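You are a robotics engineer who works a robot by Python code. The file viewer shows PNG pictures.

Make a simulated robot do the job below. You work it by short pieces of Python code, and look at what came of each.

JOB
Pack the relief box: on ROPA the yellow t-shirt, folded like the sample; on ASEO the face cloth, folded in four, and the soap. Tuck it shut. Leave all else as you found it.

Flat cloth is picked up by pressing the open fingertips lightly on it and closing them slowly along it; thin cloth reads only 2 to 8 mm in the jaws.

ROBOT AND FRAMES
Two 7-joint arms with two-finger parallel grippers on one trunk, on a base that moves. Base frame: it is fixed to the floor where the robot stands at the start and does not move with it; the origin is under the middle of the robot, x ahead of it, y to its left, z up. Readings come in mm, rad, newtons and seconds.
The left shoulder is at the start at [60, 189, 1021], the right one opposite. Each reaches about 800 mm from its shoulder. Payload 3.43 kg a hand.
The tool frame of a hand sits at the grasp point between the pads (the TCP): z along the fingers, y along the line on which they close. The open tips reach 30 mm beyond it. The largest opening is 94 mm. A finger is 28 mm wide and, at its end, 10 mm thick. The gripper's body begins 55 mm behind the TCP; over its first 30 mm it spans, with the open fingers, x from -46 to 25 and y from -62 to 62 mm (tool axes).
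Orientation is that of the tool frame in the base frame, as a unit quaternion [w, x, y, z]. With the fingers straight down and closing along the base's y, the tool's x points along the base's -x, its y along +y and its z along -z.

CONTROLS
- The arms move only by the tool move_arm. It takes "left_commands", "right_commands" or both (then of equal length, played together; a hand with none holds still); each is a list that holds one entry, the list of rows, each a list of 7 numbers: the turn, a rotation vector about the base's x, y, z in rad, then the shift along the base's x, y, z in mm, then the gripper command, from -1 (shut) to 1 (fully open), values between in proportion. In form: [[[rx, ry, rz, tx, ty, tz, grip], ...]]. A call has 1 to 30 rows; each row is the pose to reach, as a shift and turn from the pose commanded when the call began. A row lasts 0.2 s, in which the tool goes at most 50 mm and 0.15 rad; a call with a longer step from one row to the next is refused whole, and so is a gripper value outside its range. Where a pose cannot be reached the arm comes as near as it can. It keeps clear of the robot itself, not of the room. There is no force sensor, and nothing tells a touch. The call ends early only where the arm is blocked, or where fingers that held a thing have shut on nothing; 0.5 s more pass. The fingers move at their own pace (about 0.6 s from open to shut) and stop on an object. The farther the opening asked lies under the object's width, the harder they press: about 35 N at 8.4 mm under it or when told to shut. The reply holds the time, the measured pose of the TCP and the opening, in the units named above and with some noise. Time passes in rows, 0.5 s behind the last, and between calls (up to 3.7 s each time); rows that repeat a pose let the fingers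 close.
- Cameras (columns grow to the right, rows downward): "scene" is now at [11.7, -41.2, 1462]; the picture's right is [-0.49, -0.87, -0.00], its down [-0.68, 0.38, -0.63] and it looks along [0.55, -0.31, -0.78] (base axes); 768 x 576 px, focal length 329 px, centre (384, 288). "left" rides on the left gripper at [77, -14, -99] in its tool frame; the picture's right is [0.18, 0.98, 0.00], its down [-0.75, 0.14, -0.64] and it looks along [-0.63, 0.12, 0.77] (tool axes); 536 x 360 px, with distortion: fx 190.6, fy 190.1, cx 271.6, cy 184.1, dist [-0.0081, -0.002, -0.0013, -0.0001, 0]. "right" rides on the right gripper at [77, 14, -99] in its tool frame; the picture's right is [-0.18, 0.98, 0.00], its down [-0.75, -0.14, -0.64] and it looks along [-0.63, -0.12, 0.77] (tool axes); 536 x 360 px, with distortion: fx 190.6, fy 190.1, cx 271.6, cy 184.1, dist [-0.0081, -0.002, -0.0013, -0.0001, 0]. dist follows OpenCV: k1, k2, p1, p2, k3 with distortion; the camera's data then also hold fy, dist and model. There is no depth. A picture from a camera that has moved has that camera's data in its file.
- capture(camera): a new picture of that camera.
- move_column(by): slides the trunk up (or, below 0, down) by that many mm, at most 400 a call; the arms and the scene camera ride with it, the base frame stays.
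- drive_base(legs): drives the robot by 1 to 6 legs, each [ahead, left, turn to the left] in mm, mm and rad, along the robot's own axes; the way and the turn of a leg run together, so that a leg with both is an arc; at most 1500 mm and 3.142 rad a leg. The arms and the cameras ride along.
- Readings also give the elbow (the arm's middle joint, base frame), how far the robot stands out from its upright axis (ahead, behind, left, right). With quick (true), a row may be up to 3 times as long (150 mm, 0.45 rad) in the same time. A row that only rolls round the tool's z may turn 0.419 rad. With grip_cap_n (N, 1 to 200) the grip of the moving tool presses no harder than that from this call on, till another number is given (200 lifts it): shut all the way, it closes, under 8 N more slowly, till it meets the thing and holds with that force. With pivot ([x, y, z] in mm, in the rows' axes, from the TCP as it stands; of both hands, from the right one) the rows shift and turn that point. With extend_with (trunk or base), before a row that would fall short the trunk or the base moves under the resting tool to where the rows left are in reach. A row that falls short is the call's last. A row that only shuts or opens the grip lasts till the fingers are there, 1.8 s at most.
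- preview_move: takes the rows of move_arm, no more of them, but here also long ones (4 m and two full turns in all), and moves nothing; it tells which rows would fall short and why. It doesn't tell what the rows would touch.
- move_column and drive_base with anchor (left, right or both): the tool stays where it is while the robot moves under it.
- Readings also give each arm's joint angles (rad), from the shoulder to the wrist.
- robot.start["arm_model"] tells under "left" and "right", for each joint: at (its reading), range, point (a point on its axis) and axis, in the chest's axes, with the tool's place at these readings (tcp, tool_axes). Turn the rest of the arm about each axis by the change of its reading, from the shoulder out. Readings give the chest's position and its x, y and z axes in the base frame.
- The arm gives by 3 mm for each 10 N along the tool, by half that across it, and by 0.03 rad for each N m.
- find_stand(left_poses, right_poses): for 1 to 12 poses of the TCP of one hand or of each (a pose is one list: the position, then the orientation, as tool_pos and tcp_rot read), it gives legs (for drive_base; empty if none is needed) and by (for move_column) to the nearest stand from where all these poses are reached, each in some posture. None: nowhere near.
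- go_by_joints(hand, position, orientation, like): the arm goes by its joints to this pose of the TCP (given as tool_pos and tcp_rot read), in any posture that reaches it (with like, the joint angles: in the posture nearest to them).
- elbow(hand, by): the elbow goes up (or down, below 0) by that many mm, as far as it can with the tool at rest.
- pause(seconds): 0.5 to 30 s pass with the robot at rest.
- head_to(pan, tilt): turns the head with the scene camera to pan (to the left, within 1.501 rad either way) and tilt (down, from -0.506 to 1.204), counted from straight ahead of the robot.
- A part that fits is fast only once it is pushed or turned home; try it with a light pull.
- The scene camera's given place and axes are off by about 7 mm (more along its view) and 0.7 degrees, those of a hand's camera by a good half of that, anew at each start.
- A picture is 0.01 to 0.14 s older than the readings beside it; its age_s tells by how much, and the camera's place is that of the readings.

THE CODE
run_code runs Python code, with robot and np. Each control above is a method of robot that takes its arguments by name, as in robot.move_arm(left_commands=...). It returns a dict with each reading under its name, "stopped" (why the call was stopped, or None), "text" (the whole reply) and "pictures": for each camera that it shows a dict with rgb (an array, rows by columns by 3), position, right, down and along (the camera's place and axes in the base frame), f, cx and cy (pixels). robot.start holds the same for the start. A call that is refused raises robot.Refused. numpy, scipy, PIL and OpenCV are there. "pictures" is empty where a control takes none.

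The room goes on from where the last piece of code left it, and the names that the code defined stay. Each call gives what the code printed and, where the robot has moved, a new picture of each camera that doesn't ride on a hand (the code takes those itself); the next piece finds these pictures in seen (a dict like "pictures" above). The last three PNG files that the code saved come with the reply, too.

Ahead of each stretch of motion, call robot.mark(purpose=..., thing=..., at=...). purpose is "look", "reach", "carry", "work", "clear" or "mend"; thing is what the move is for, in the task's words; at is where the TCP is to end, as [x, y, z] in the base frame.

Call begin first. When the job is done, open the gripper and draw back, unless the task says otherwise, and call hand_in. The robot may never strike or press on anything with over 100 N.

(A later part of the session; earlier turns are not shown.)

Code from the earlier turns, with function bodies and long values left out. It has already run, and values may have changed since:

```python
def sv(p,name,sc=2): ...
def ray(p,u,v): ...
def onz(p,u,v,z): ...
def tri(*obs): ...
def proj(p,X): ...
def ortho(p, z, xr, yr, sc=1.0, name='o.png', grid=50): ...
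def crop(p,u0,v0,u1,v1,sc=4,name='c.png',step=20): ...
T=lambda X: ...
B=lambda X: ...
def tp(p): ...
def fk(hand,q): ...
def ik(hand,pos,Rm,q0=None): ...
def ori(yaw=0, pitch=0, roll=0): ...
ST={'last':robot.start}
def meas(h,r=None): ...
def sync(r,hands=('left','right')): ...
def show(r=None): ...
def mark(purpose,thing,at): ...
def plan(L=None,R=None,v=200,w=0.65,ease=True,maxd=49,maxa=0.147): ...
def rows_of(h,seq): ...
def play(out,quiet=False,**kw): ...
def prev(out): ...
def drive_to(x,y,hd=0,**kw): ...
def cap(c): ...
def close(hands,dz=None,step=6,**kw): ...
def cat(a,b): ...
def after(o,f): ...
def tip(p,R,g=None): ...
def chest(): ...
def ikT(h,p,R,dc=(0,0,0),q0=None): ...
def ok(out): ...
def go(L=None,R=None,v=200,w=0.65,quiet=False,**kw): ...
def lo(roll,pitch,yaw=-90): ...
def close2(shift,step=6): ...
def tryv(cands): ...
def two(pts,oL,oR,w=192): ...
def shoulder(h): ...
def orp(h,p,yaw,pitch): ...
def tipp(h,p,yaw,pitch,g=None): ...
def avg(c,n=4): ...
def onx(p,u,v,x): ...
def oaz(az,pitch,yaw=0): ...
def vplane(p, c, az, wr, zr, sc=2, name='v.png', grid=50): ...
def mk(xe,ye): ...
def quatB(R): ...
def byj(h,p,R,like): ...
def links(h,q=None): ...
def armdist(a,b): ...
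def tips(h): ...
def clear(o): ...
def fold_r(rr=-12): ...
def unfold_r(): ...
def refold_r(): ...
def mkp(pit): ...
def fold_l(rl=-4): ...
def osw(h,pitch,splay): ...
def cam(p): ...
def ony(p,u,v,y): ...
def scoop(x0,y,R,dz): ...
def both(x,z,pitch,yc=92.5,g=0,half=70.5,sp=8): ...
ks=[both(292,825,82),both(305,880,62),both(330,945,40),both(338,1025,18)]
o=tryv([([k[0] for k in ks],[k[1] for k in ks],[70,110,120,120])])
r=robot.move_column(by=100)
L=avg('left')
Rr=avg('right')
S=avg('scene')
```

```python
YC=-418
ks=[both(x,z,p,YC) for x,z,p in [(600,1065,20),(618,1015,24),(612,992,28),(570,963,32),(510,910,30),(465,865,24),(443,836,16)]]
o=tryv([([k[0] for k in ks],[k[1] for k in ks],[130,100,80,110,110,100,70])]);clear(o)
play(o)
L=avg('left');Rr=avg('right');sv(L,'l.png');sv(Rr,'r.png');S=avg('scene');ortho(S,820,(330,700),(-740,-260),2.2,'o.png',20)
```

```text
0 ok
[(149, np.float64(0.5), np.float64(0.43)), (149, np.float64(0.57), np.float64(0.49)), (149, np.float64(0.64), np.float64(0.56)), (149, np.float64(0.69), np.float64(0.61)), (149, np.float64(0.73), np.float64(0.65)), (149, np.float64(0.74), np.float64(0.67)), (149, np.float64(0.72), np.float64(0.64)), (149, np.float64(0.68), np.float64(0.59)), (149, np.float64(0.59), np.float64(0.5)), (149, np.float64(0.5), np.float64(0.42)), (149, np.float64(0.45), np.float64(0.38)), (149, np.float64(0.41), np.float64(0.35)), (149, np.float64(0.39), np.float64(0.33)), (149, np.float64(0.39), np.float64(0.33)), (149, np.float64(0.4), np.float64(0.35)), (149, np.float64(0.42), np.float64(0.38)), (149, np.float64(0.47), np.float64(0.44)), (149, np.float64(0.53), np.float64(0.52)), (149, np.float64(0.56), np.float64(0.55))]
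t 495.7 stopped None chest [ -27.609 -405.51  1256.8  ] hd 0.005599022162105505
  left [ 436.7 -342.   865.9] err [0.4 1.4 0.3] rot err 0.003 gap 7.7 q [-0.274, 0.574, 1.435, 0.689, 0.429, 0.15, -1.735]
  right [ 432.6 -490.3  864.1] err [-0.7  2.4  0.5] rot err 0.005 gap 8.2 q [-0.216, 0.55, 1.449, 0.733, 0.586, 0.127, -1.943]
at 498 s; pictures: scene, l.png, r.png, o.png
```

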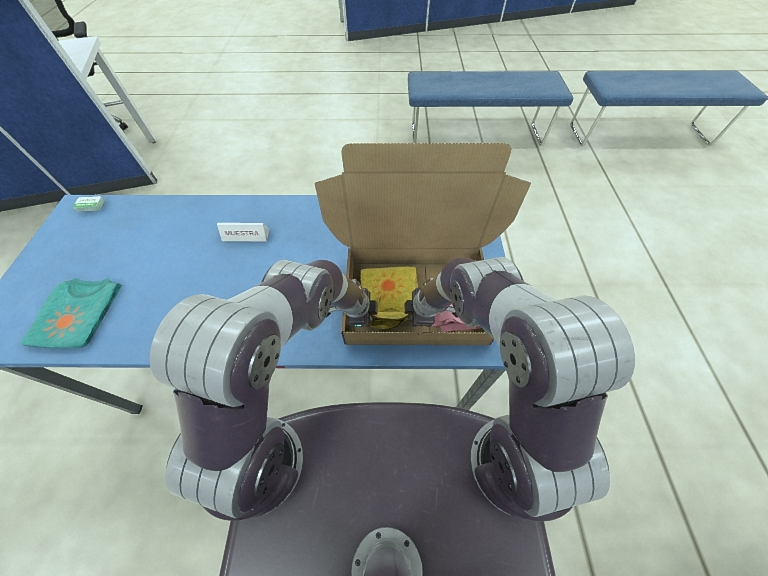

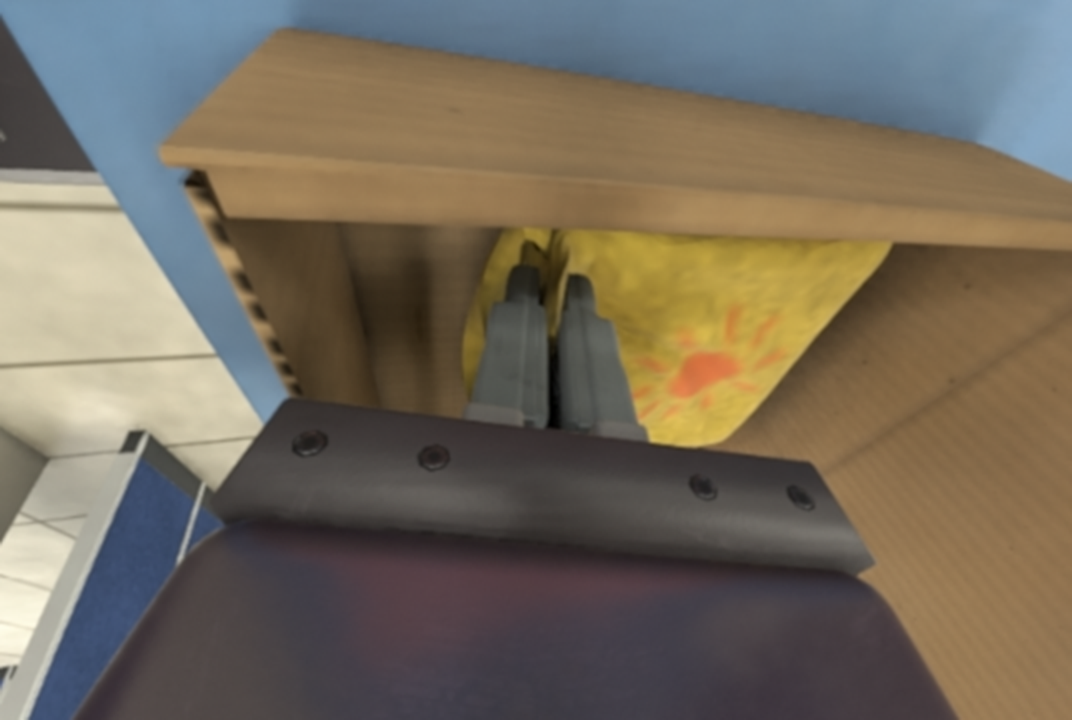

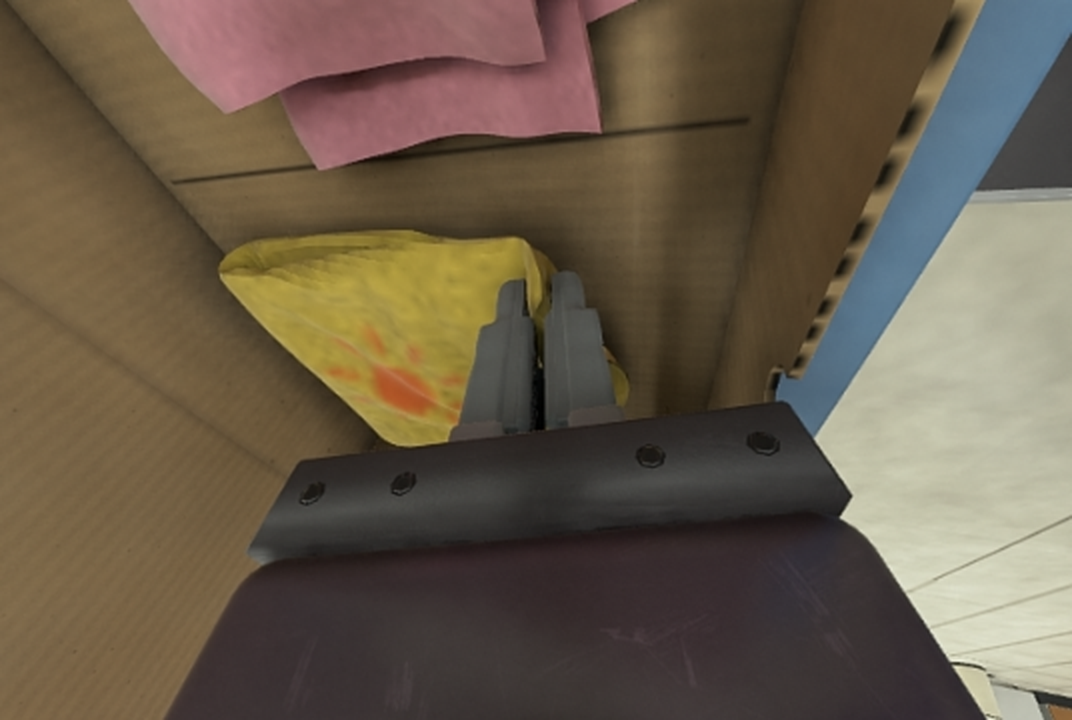

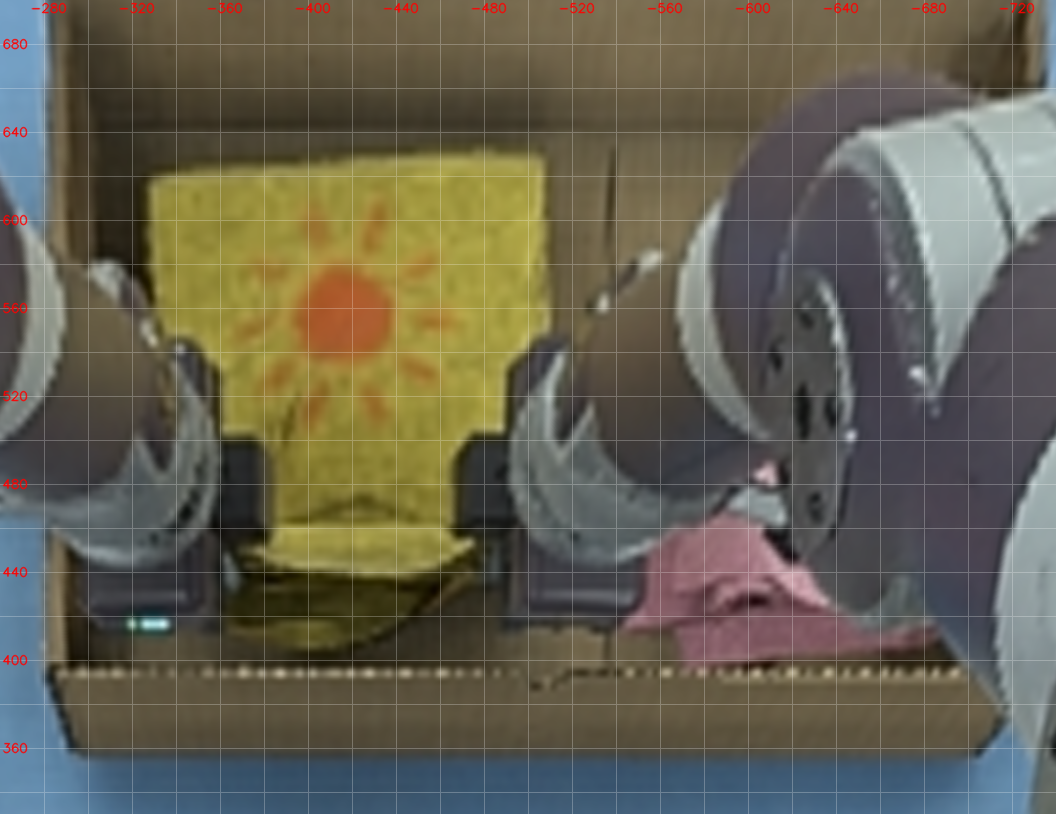

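```python
ks=[both(441,832,13,YC,0),both(440,832,12,YC,22),both(422,836,3,YC,22),both(404,840,-6,YC,20),both(404,875,-5,YC,20),both(420,960,0,YC,40)]
o=tryv([([k[0] for k in ks],[k[1] for k in ks],[40,2.5,60,60,90,160])]);clear(o)
mark('clear','yellow t-shirt',ks[-1][0][0]);play(o)
L=avg('left');Rr=avg('right');sv(L,'l.png');sv(Rr,'r.png');S=avg('scene');ortho(S,820,(330,700),(-740,-260),2.2,'o.png',20)
```

```text
0 ok
[(149, np.float64(0.62), np.float64(0.6)), (149, np.float64(0.64), np.float64(0.62)), (149, np.float64(0.67), np.float64(0.67)), (149, np.float64(0.72), np.float64(0.72)), (149, np.float64(0.69), np.float64(0.69)), (149, np.float64(0.59), np.float64(0.59)), (149, np.float64(0.47), np.float64(0.47)), (149, np.float64(0.35), np.float64(0.35)), (149, np.float64(0.3), np.float64(0.3))]
t 502.4 stopped None chest [ -27.588 -405.413 1258.5  ] hd 0.005599022162105505
  left [ 421.5 -341.6  990.5] err [-0.   1.7 -0.2] rot err 0.006 gap 39.6 q [-0.244, 0.295, 1.223, 0.949, 0.229, 0.654, -1.504]
  right [ 417.7 -490.1  989.5] err [-0.8  2.6  0.8] rot err 0.006 gap 40.1 q [-0.19, 0.379, 0.979, 1.236, 0.267, 0.534, -1.602]
at 502 s; pictures: scene, l.png, r.png, o.png
```

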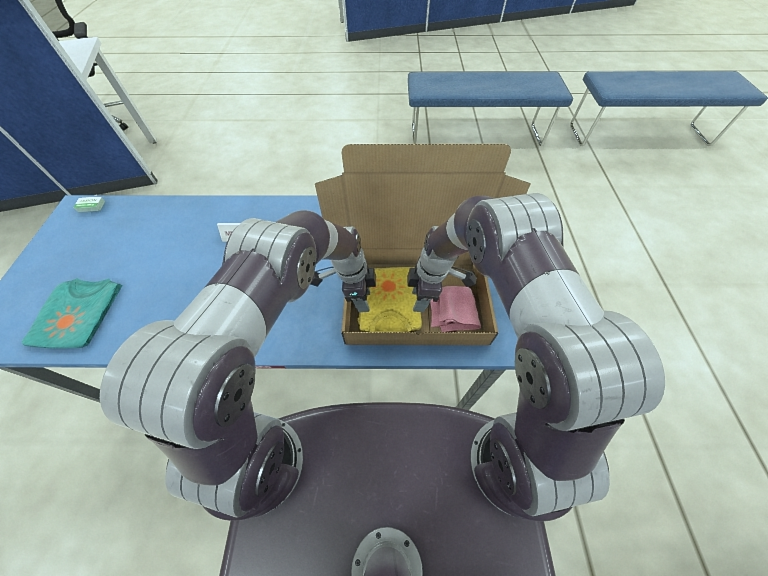

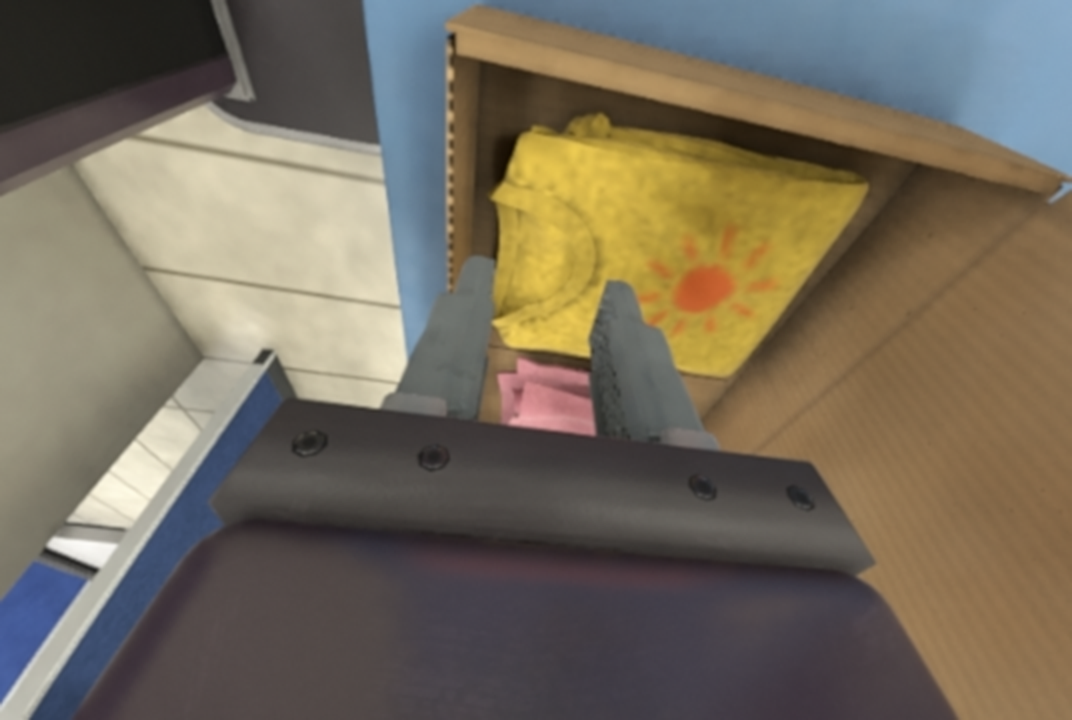

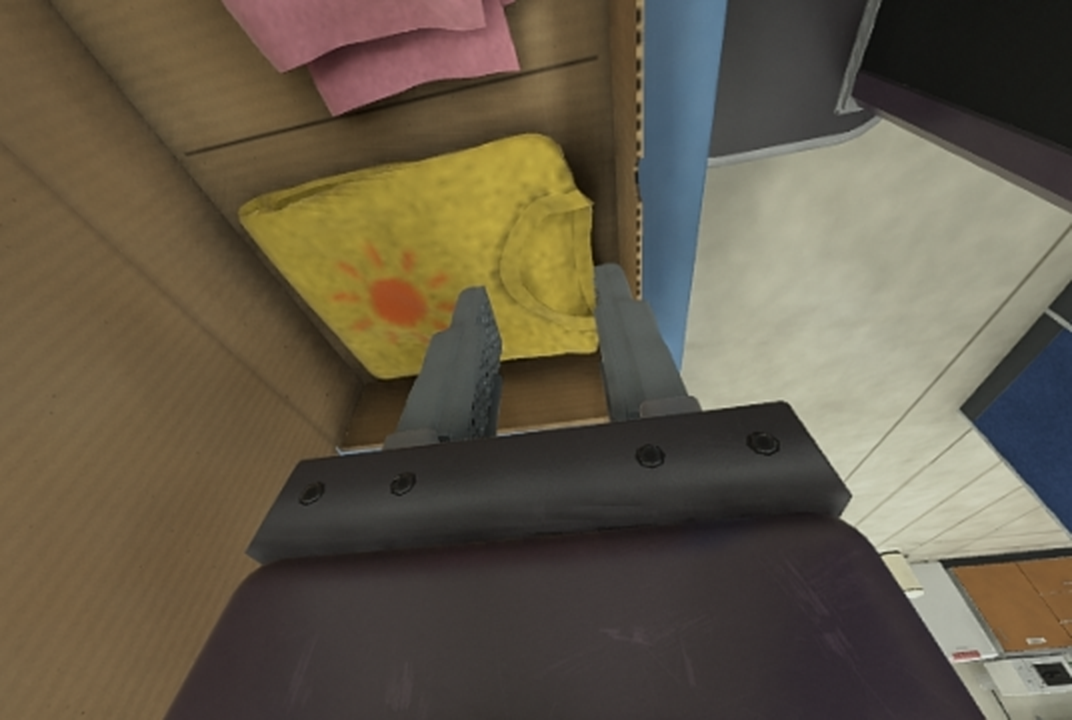

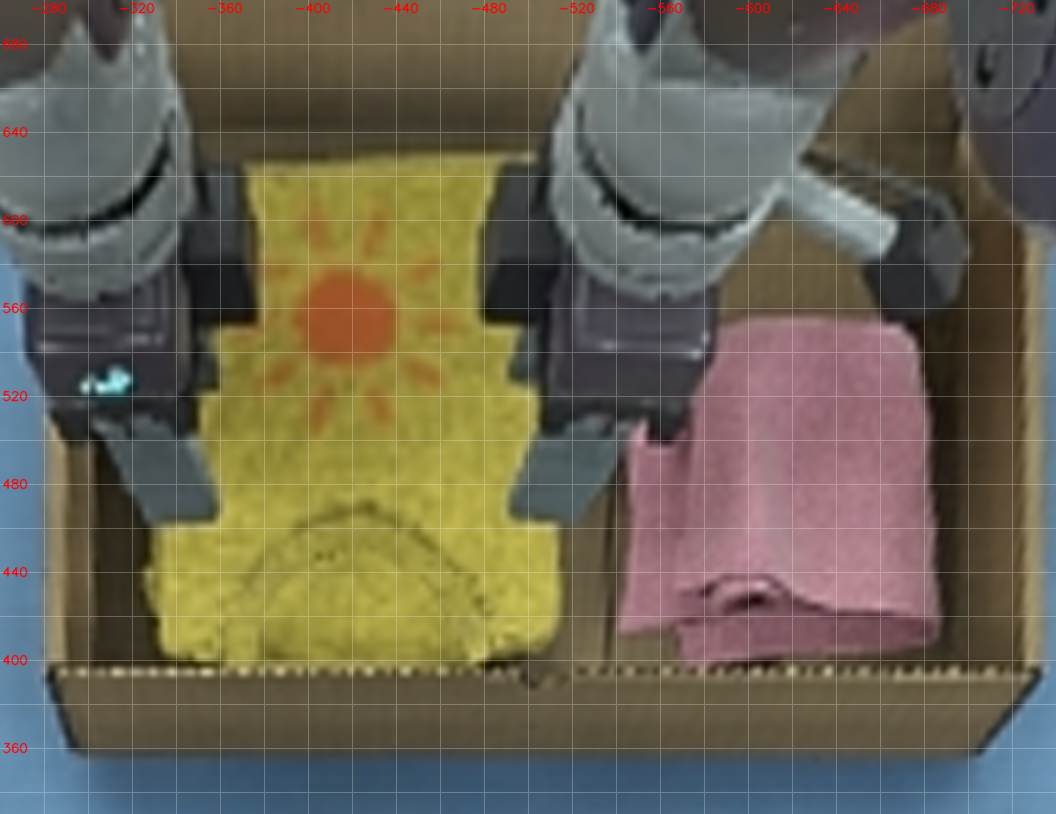

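```python
o=tryv([([((430,-290,1010),ori(-45,0,-4),50),((450,-240,1020),ori(0,0,0),70)],[((460,-545,975),ori(45,0,4),42),((492,-590,935),ori(0,0,0),42)],170)])
mark('reach','face cloth',(492,-590,850));play(o)
Rr=avg('right');sv(Rr,'r.png');ortho(Rr,812,(380,600),(-720,-500),4.5,'or.png',20);S=avg('scene');crop(S,420,275,495,340,12,'c.png',10)
```

```text
0 ok
t 505.5 stopped None chest [ -27.1   -405.519 1258.6  ] hd 0.005599022162105505
  left [ 450.1 -238.8 1020.7] err [0.1 1.2 0.7] rot err 0.004 gap 68.6 q [-0.058, 0.314, 1.075, 1.019, -0.003, 0.731, 0.054]
  right [ 491.3 -588.3  935.4] err [-0.7  1.7  0.4] rot err 0.009 gap 40.1 q [-0.009, 0.796, 0.737, 0.988, 0.002, 0.625, 0.017]
at 505 s; pictures: scene, r.png, or.png, c.png
```

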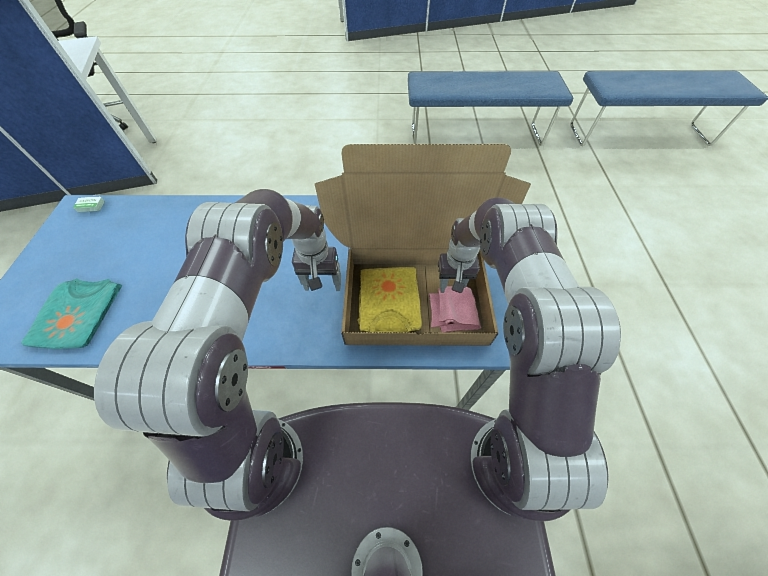

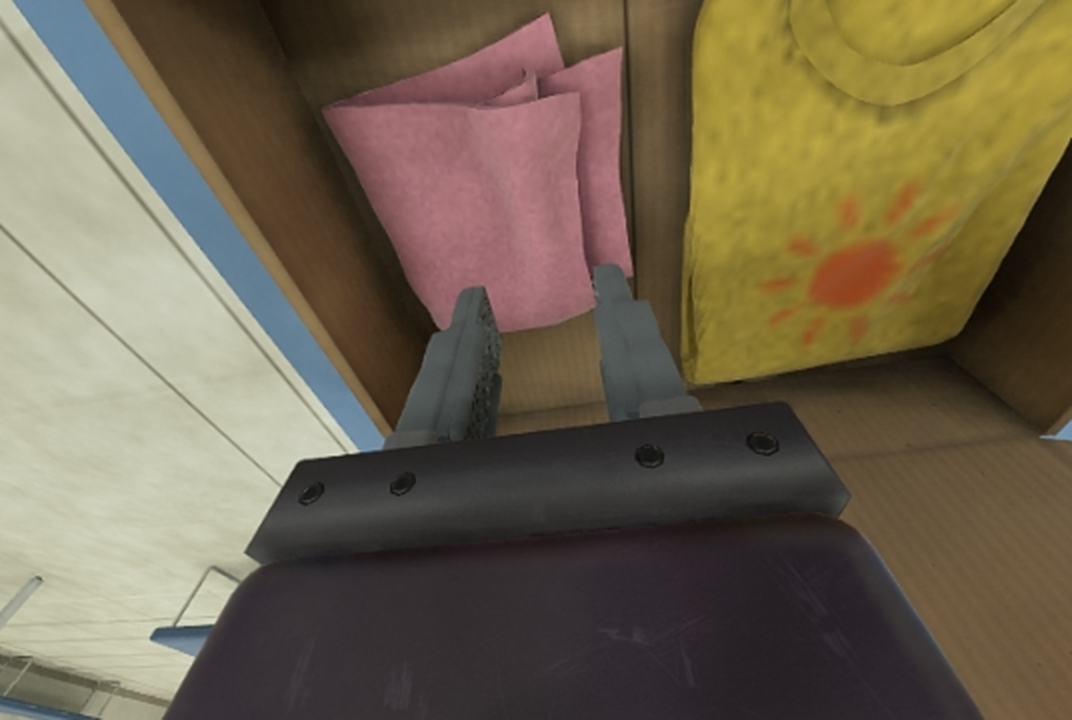

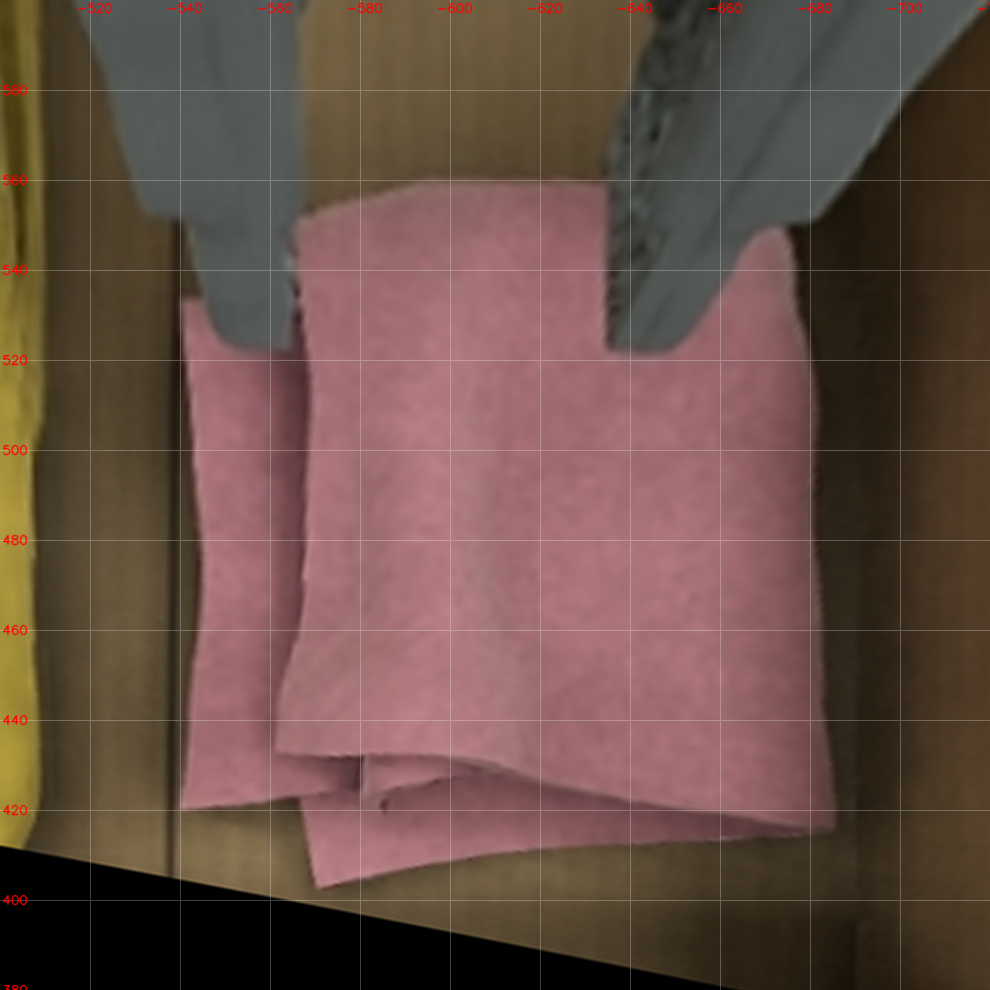

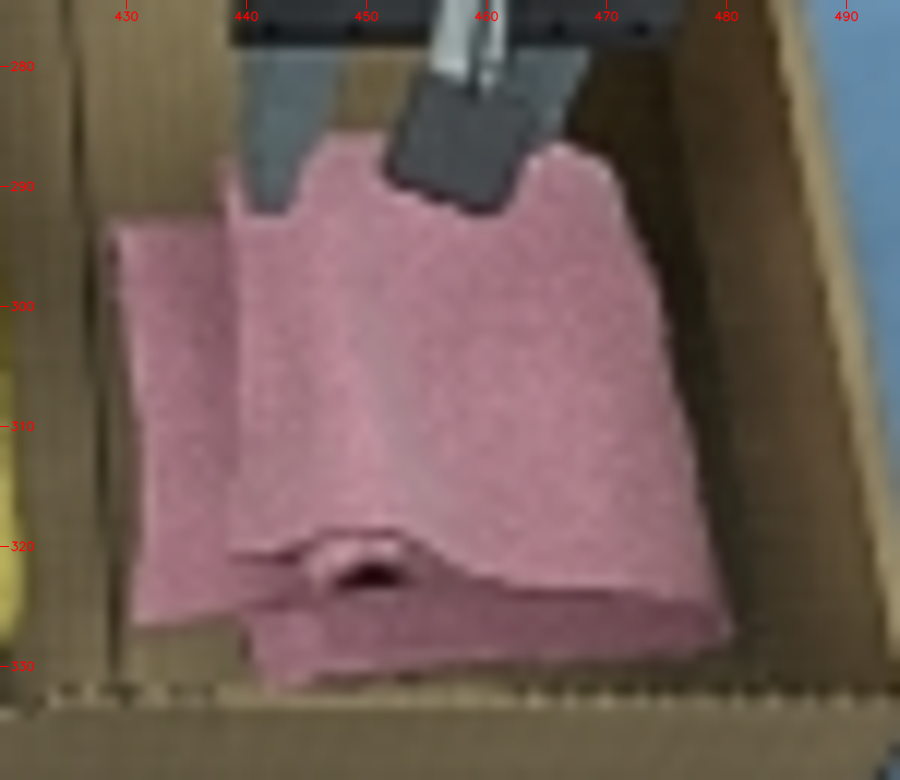

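```python
Rr=avg('right',8);crop(Rr,215,0,325,80,11,'r.png',10);S=avg('scene',8);crop(S,425,308,470,338,24,'c.png',5)
```

```text
at 505 s; pictures: r.png, c.png
```

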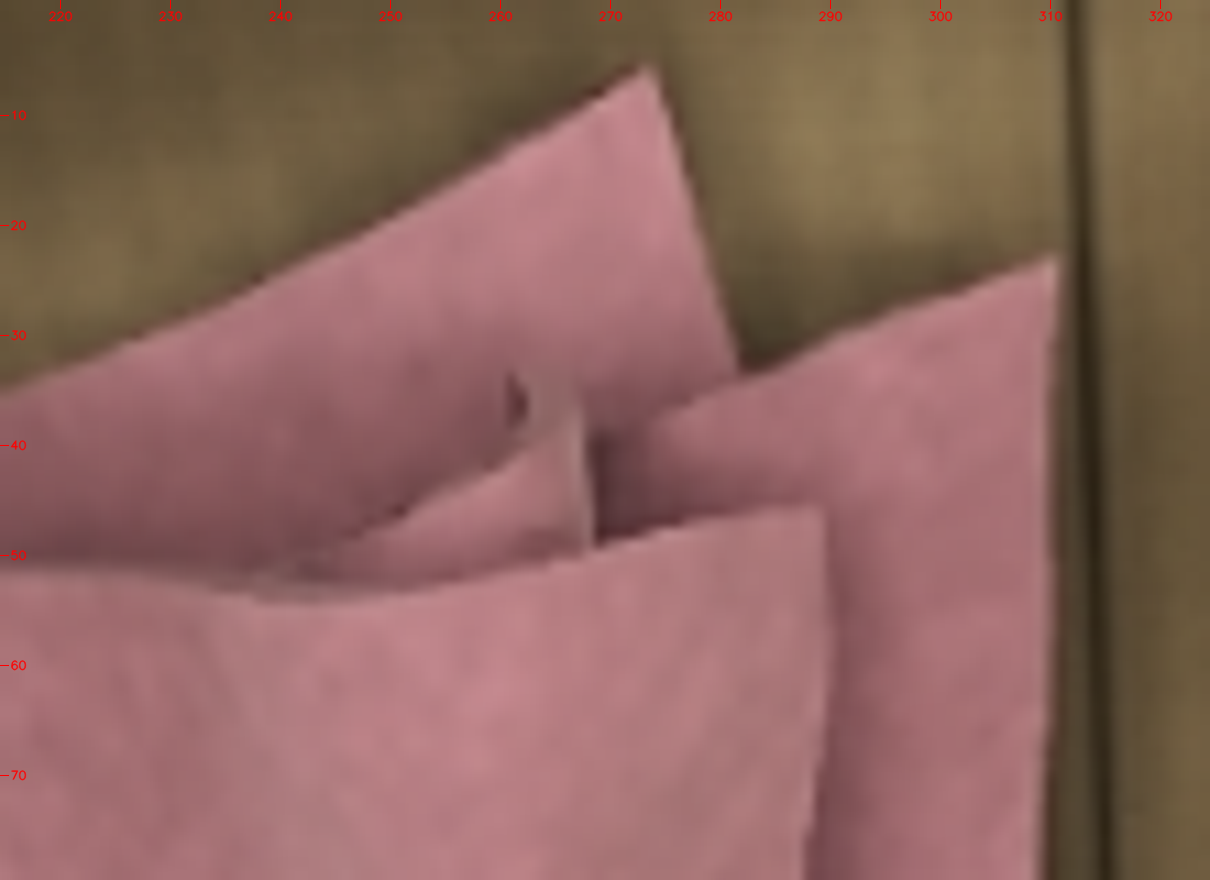

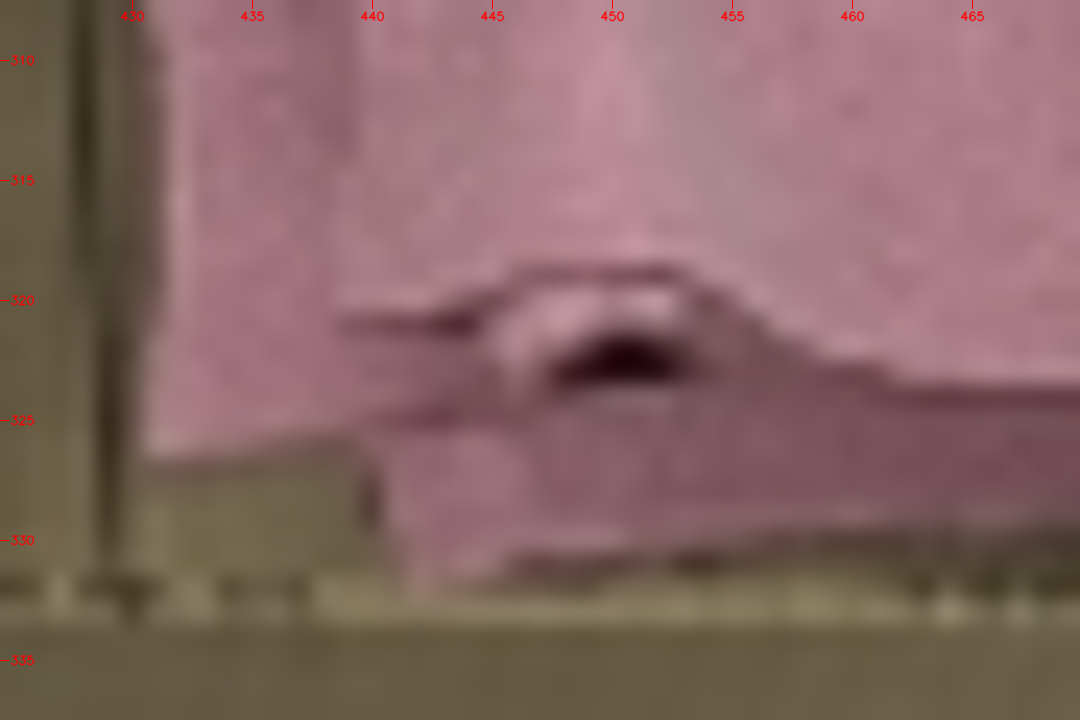

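```python
o=tryv([([((480,-215,1020),orp('left',(480,-215),0,20),80)],[((400,-600,1000),ori(0,0,0),42)],170)])
mark('reach','soap',(880,720,880));play(o)
drive_to(190,470)
S=avg('scene');ortho(S,830,(840,1020),(640,820),5,'o.png',20);L=avg('left');sv(L,'l.png')
```

```text
0 ok
t 506.8 stopped None chest [ -27.784 -405.37  1258.5  ] hd 0.005599022162105505
  left [ 480.1 -213.2 1020.6] err [0.1 1.8 0.6] rot err 0.006 gap 78.7 q [0.002, 0.164, 1.23, 1.1, -0.01, 0.3, 0.005]
  right [ 399.  -597.2 1000.3] err [-1.   2.8  0.3] rot err 0.006 gap 40.1 q [0.012, 0.312, 0.923, 1.421, 0.002, 0.487, -0.007]
t 511.7 stopped None chest [ 182.697  471.013 1258.7  ] hd 0.014599022162105513
  left [ 688.6  668.7 1020.9] err [0. 0. 0.] rot err 0.000 gap 78.7 q [0.002, 0.162, 1.23, 1.101, -0.012, 0.3, 0.007]
  right [ 612.1  283.4 1000.5] err [0. 0. 0.] rot err 0.000 gap 40.1 q [0.014, 0.314, 0.922, 1.419, 0.002, 0.49, -0.009]
at 512 s; pictures: scene, o.png, l.png
```

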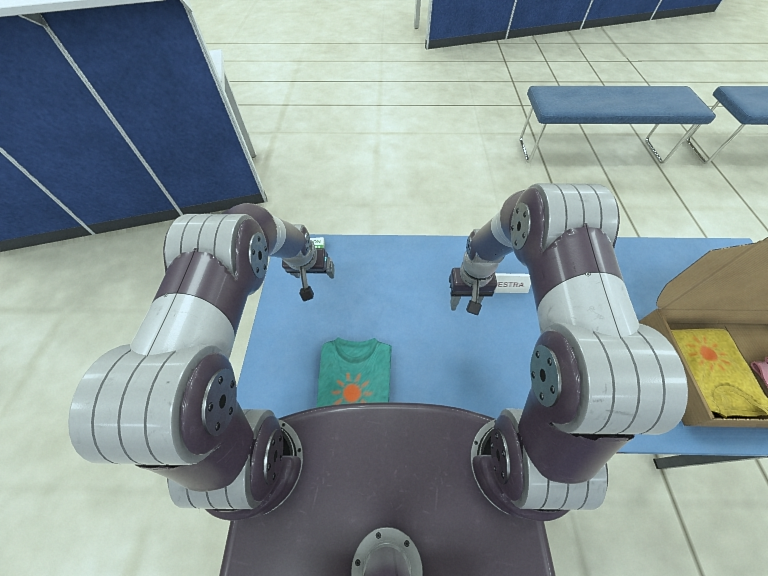

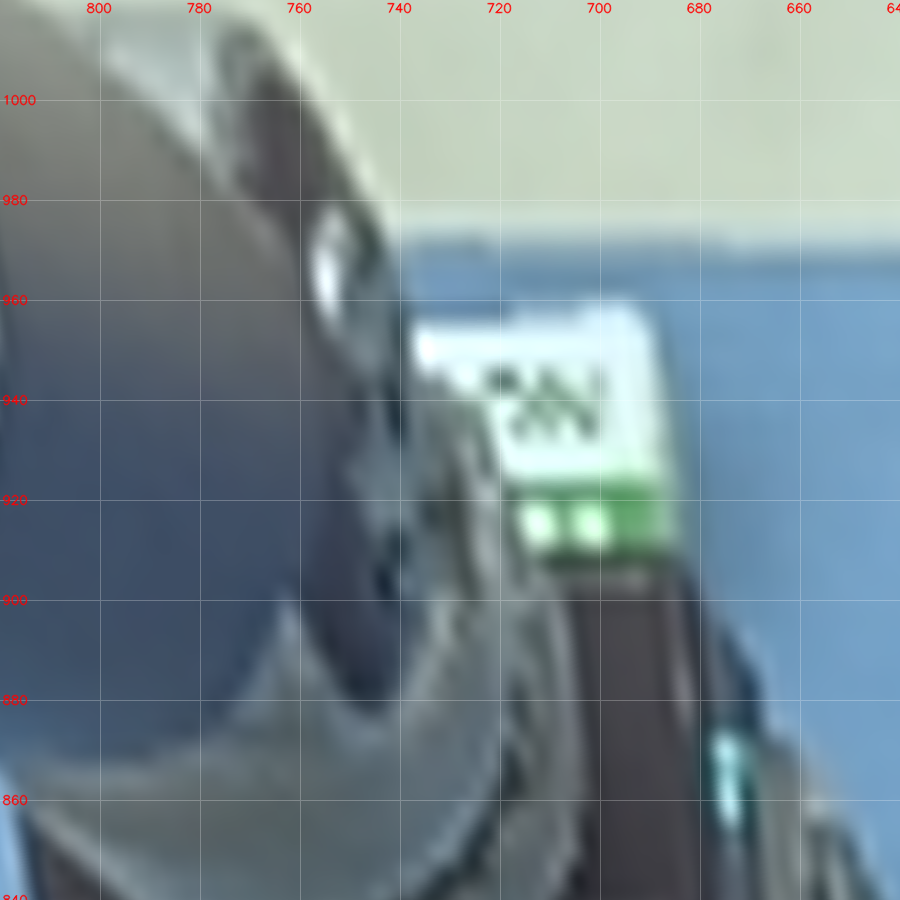

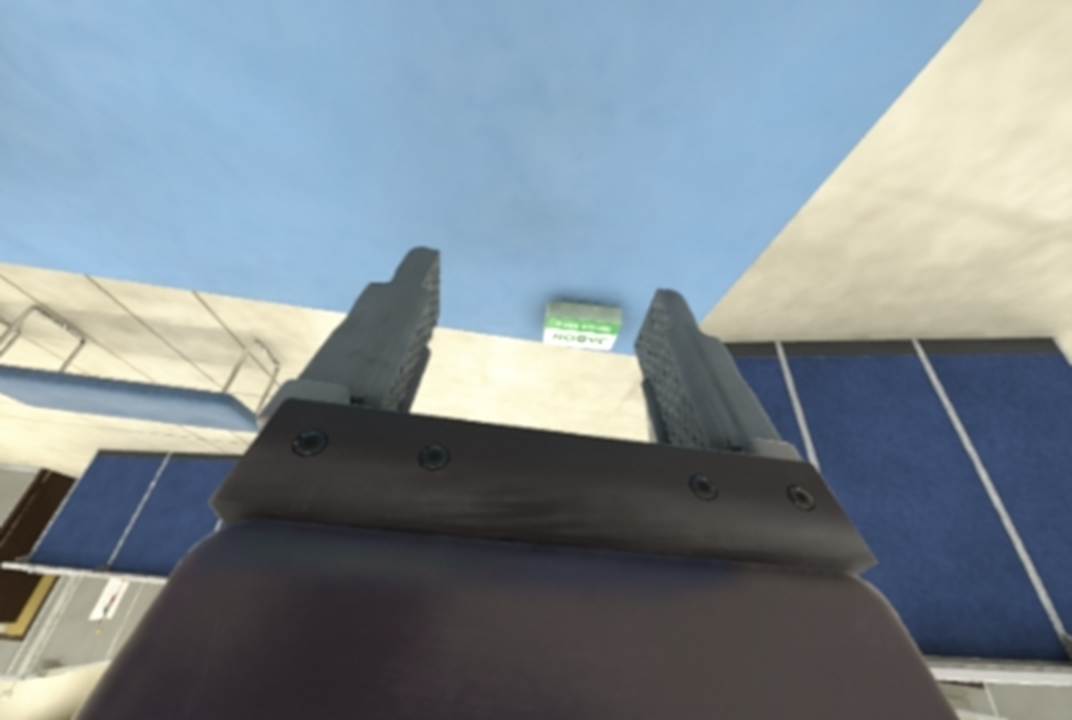

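```python
crop(L,262,140,322,185,16,'l.png',5);L0=L
ortho(L,830,(860,1000),(660,820),5,'ol.png',20)
print(ST['last']['text'])
```

```text
time: 511.7
left_tool_pos: [530.6, 799.9, 1020.9]
left_tcp_rot: [0.171, -0.111, 0.979, 0.022]
left_finger_gap: 78.7
left_joint angles: [0.002, 0.162, 1.23, 1.101, -0.012, 0.3, 0.007]
left_elbow: [275.0, 740.0, 1410.2]
right_tool_pos: [537.8, 407.1, 1000.5]
right_tcp_rot: [-0.003, -0.111, 0.994, 0.0]
right_finger_gap: 40.1
right_joint angles: [0.014, 0.314, 0.922, 1.419, 0.002, 0.49, -0.009]
right_elbow: [382.9, 373.9, 1428.9]
trunk travel left (down, up): [-831.0, 159.0]
robot x, y, heading: [76.6, 500.4, 0.229]
stands out: [530.0, 260.0, 260.0, 260.0]
chest position: [78.3, 499.1, 1258.7]
chest axes: [[0.974, 0.2267, -0.0015], [-0.2267, 0.974, 0.0007], [0.0016, -0.0003, 1.0]]
head pan, tilt: [-0.002, 0.998]
at 512 s; pictures: l.png, ol.png
```

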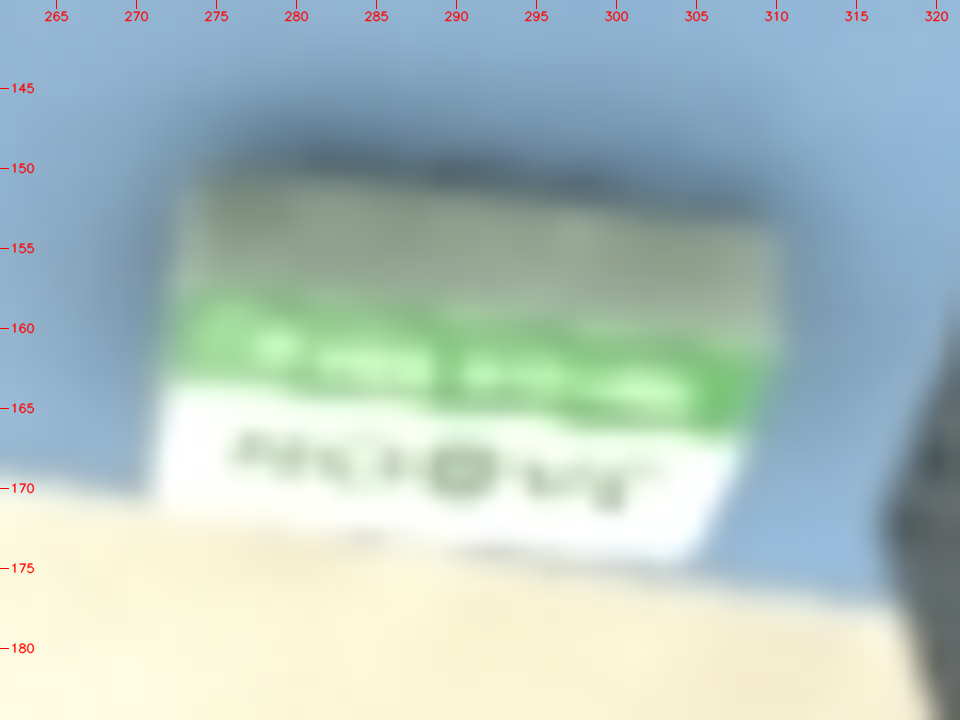

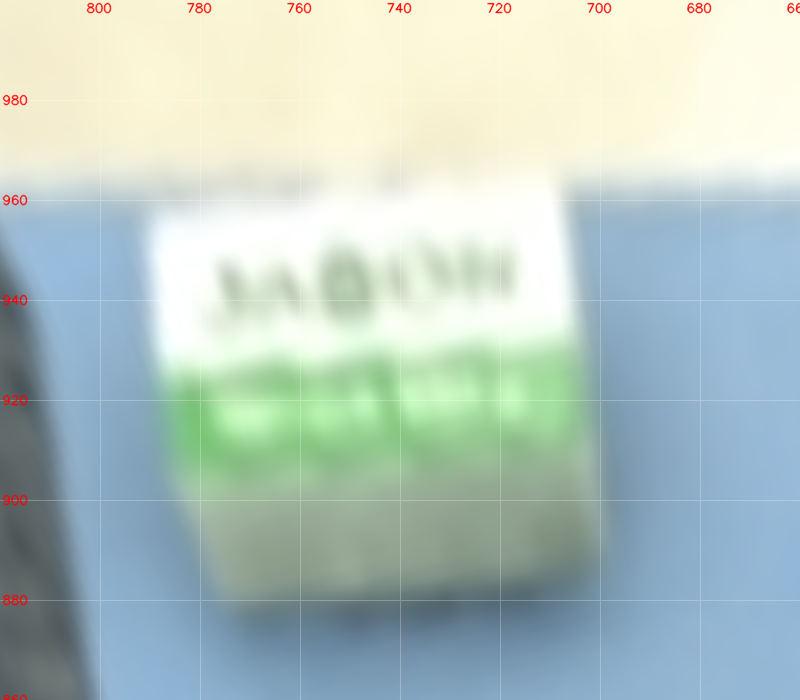

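```python
show()
S=avg('scene',3); sv(S,'s.png')
L0=avg('left',3); sv(L0,'l.png')
```

```text
t 511.7 stopped None chest [ 182.697  471.013 1258.7  ] hd 0.014599022162105513
  left [ 688.6  668.7 1020.9] err [0. 0. 0.] rot err 0.000 gap 78.7 q [0.002, 0.162, 1.23, 1.101, -0.012, 0.3, 0.007]
  right [ 612.1  283.4 1000.5] err [0. 0. 0.] rot err 0.000 gap 40.1 q [0.014, 0.314, 0.922, 1.419, 0.002, 0.49, -0.009]
at 512 s; pictures: s.png, l.png
```

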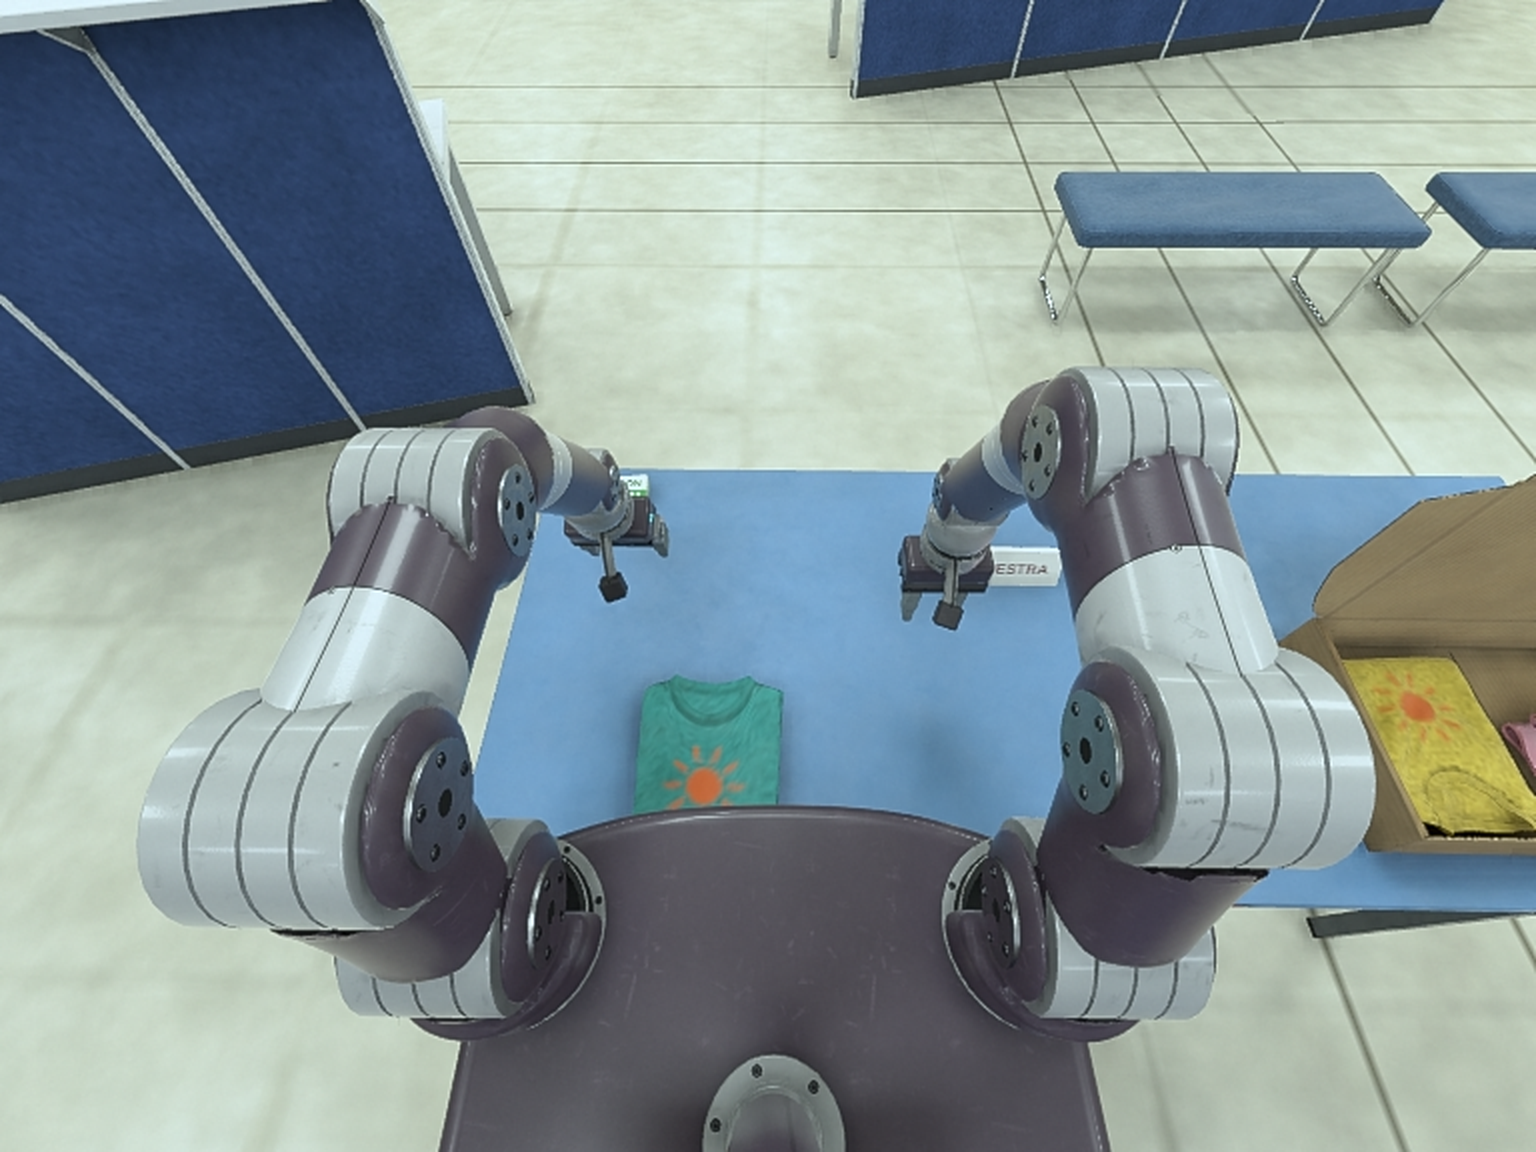

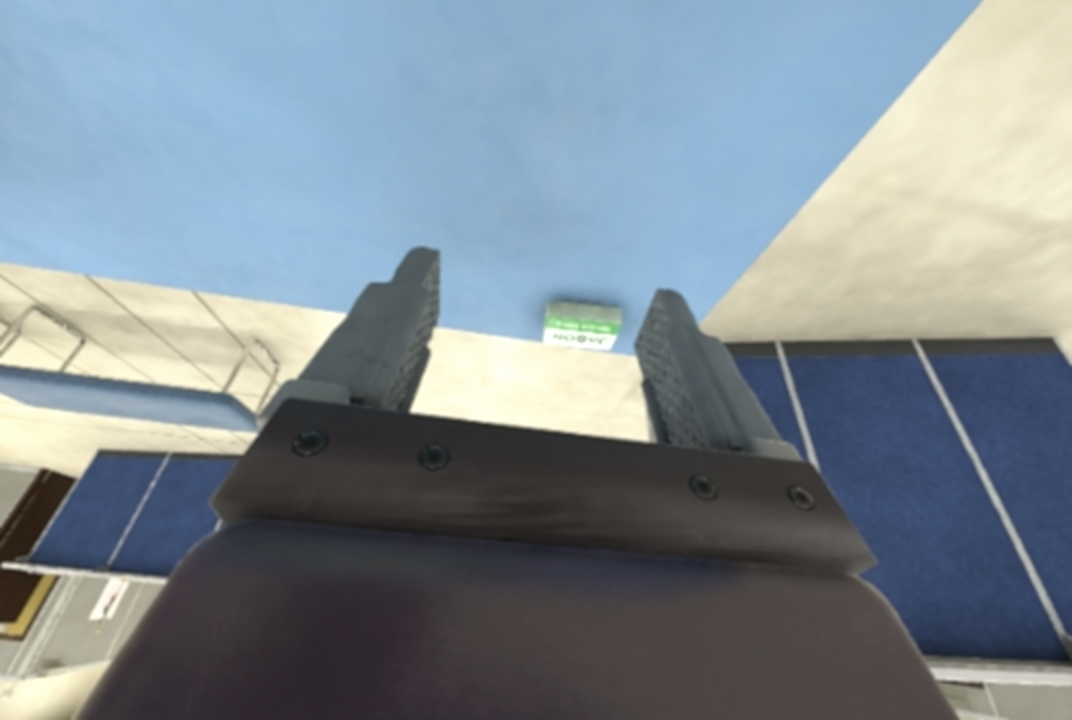

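```python
print(ST['last']['text'][:1500])
for pitch in (25,30,35,40):
    R=oaz(5,pitch)
    print(pitch)
    tryv([([tip((885,742,890),R,94),tip((938,746.5,808),R,94)],None,200)])
```

```text
time: 511.7
left_tool_pos: [530.6, 799.9, 1020.9]
left_tcp_rot: [0.171, -0.111, 0.979, 0.022]
left_finger_gap: 78.7
left_joint angles: [0.002, 0.162, 1.23, 1.101, -0.012, 0.3, 0.007]
left_elbow: [275.0, 740.0, 1410.2]
right_tool_pos: [537.8, 407.1, 1000.5]
right_tcp_rot: [-0.003, -0.111, 0.994, 0.0]
right_finger_gap: 40.1
right_joint angles: [0.014, 0.314, 0.922, 1.419, 0.002, 0.49, -0.009]
right_elbow: [382.9, 373.9, 1428.9]
trunk travel left (down, up): [-831.0, 159.0]
robot x, y, heading: [76.6, 500.4, 0.229]
stands out: [530.0, 260.0, 260.0, 260.0]
chest position: [78.3, 499.1, 1258.7]
chest axes: [[0.974, 0.2267, -0.0015], [-0.2267, 0.974, 0.0007], [0.0016, -0.0003, 1.0]]
head pan, tilt: [-0.002, 0.998]
25
0 preview (9 rows): left hand would fall short: row 7, 8, 9 (row 7: the arm is stretched; short by 12.0 mm and 0.0 rad; no clear posture reaches the last pose from here; it does with the base 100.0 mm ahead and 0.0 to the left and the trunk moved by -150.0; with
30
0 preview (9 rows): left hand would fall short: row 8, 9 (row 8: the arm is stretched; short by 36.0 mm and 0.0 rad; the last pose is in reach with the trunk moved by -150.0 mm; with extend_with the robot looks for a place from which the rows are in reach)
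35
0 preview (9 rows): left hand would fall short: row 8, 9 (row 8: the arm is stretched; short by 20.0 mm and 0.0 rad; the last pose is in reach with the trunk moved by -100.0 mm; with extend_with the robot looks for a place from which the rows are in reach)
40
0 preview (9 rows): left hand would fall short: row 8, 9 (row 8: the arm is stretched; short by 8.0 mm and 0.0 rad; the last pose is in reach with the trunk moved by -50.0 mm; with extend_with the robot looks for a place from which the rows are in reach)
at 512 s; pictures: scene
```

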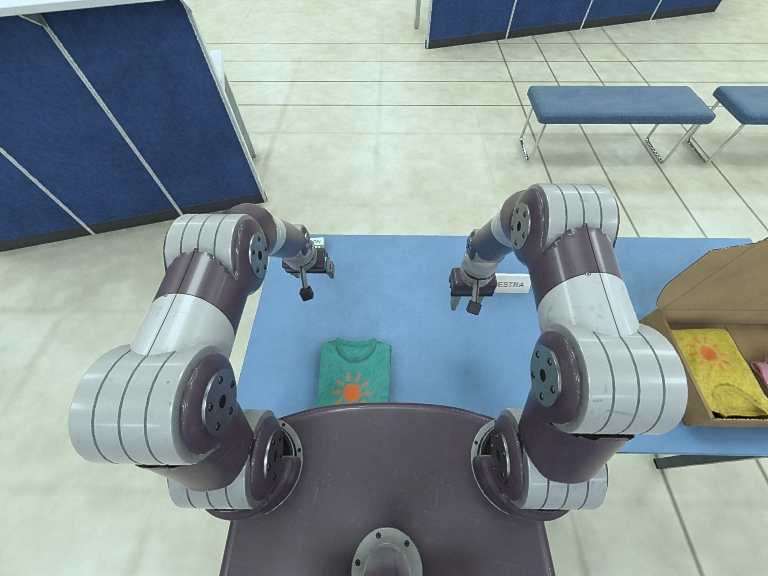

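```python
print(shoulder('left'),shoulder('right'),chest())
print(robot.start['text'][:1800])
print(robot.start['arm_model']['left'])
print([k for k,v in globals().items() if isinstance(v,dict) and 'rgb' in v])
Rr=avg('right',2); sv(Rr,'r.png')
```

```text
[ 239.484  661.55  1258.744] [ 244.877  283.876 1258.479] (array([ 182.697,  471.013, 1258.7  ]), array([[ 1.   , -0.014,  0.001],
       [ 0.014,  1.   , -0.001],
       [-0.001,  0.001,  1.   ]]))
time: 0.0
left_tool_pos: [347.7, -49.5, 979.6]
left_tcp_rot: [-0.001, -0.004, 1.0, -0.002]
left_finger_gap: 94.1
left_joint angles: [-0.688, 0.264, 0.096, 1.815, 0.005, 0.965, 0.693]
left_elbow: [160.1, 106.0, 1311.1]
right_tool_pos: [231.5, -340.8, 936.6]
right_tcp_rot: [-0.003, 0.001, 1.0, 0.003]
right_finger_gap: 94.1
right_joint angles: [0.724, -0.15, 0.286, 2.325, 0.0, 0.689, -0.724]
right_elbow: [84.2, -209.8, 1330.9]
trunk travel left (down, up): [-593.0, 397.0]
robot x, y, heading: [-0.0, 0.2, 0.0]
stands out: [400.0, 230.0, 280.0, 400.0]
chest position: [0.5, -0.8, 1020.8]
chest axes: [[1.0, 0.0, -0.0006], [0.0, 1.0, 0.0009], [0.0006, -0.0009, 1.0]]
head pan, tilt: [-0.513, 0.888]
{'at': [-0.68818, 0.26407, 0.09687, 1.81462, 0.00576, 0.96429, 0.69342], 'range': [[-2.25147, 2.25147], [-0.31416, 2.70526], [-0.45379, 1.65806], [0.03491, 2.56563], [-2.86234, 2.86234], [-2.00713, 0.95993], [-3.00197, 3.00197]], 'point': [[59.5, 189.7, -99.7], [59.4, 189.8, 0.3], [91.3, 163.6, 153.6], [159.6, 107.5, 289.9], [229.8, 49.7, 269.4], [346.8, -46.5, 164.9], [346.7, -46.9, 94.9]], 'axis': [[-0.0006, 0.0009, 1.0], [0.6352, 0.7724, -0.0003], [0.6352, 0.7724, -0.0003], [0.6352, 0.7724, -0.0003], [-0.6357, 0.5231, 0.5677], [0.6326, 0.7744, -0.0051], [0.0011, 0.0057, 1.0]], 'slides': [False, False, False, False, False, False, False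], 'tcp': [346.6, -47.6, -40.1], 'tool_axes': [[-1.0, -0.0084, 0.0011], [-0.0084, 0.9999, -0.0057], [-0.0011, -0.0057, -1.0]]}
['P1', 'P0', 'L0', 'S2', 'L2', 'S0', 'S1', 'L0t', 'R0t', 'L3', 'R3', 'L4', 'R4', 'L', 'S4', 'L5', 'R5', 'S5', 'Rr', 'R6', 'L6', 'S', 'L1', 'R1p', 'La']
at 512 s; pictures: r.png
```

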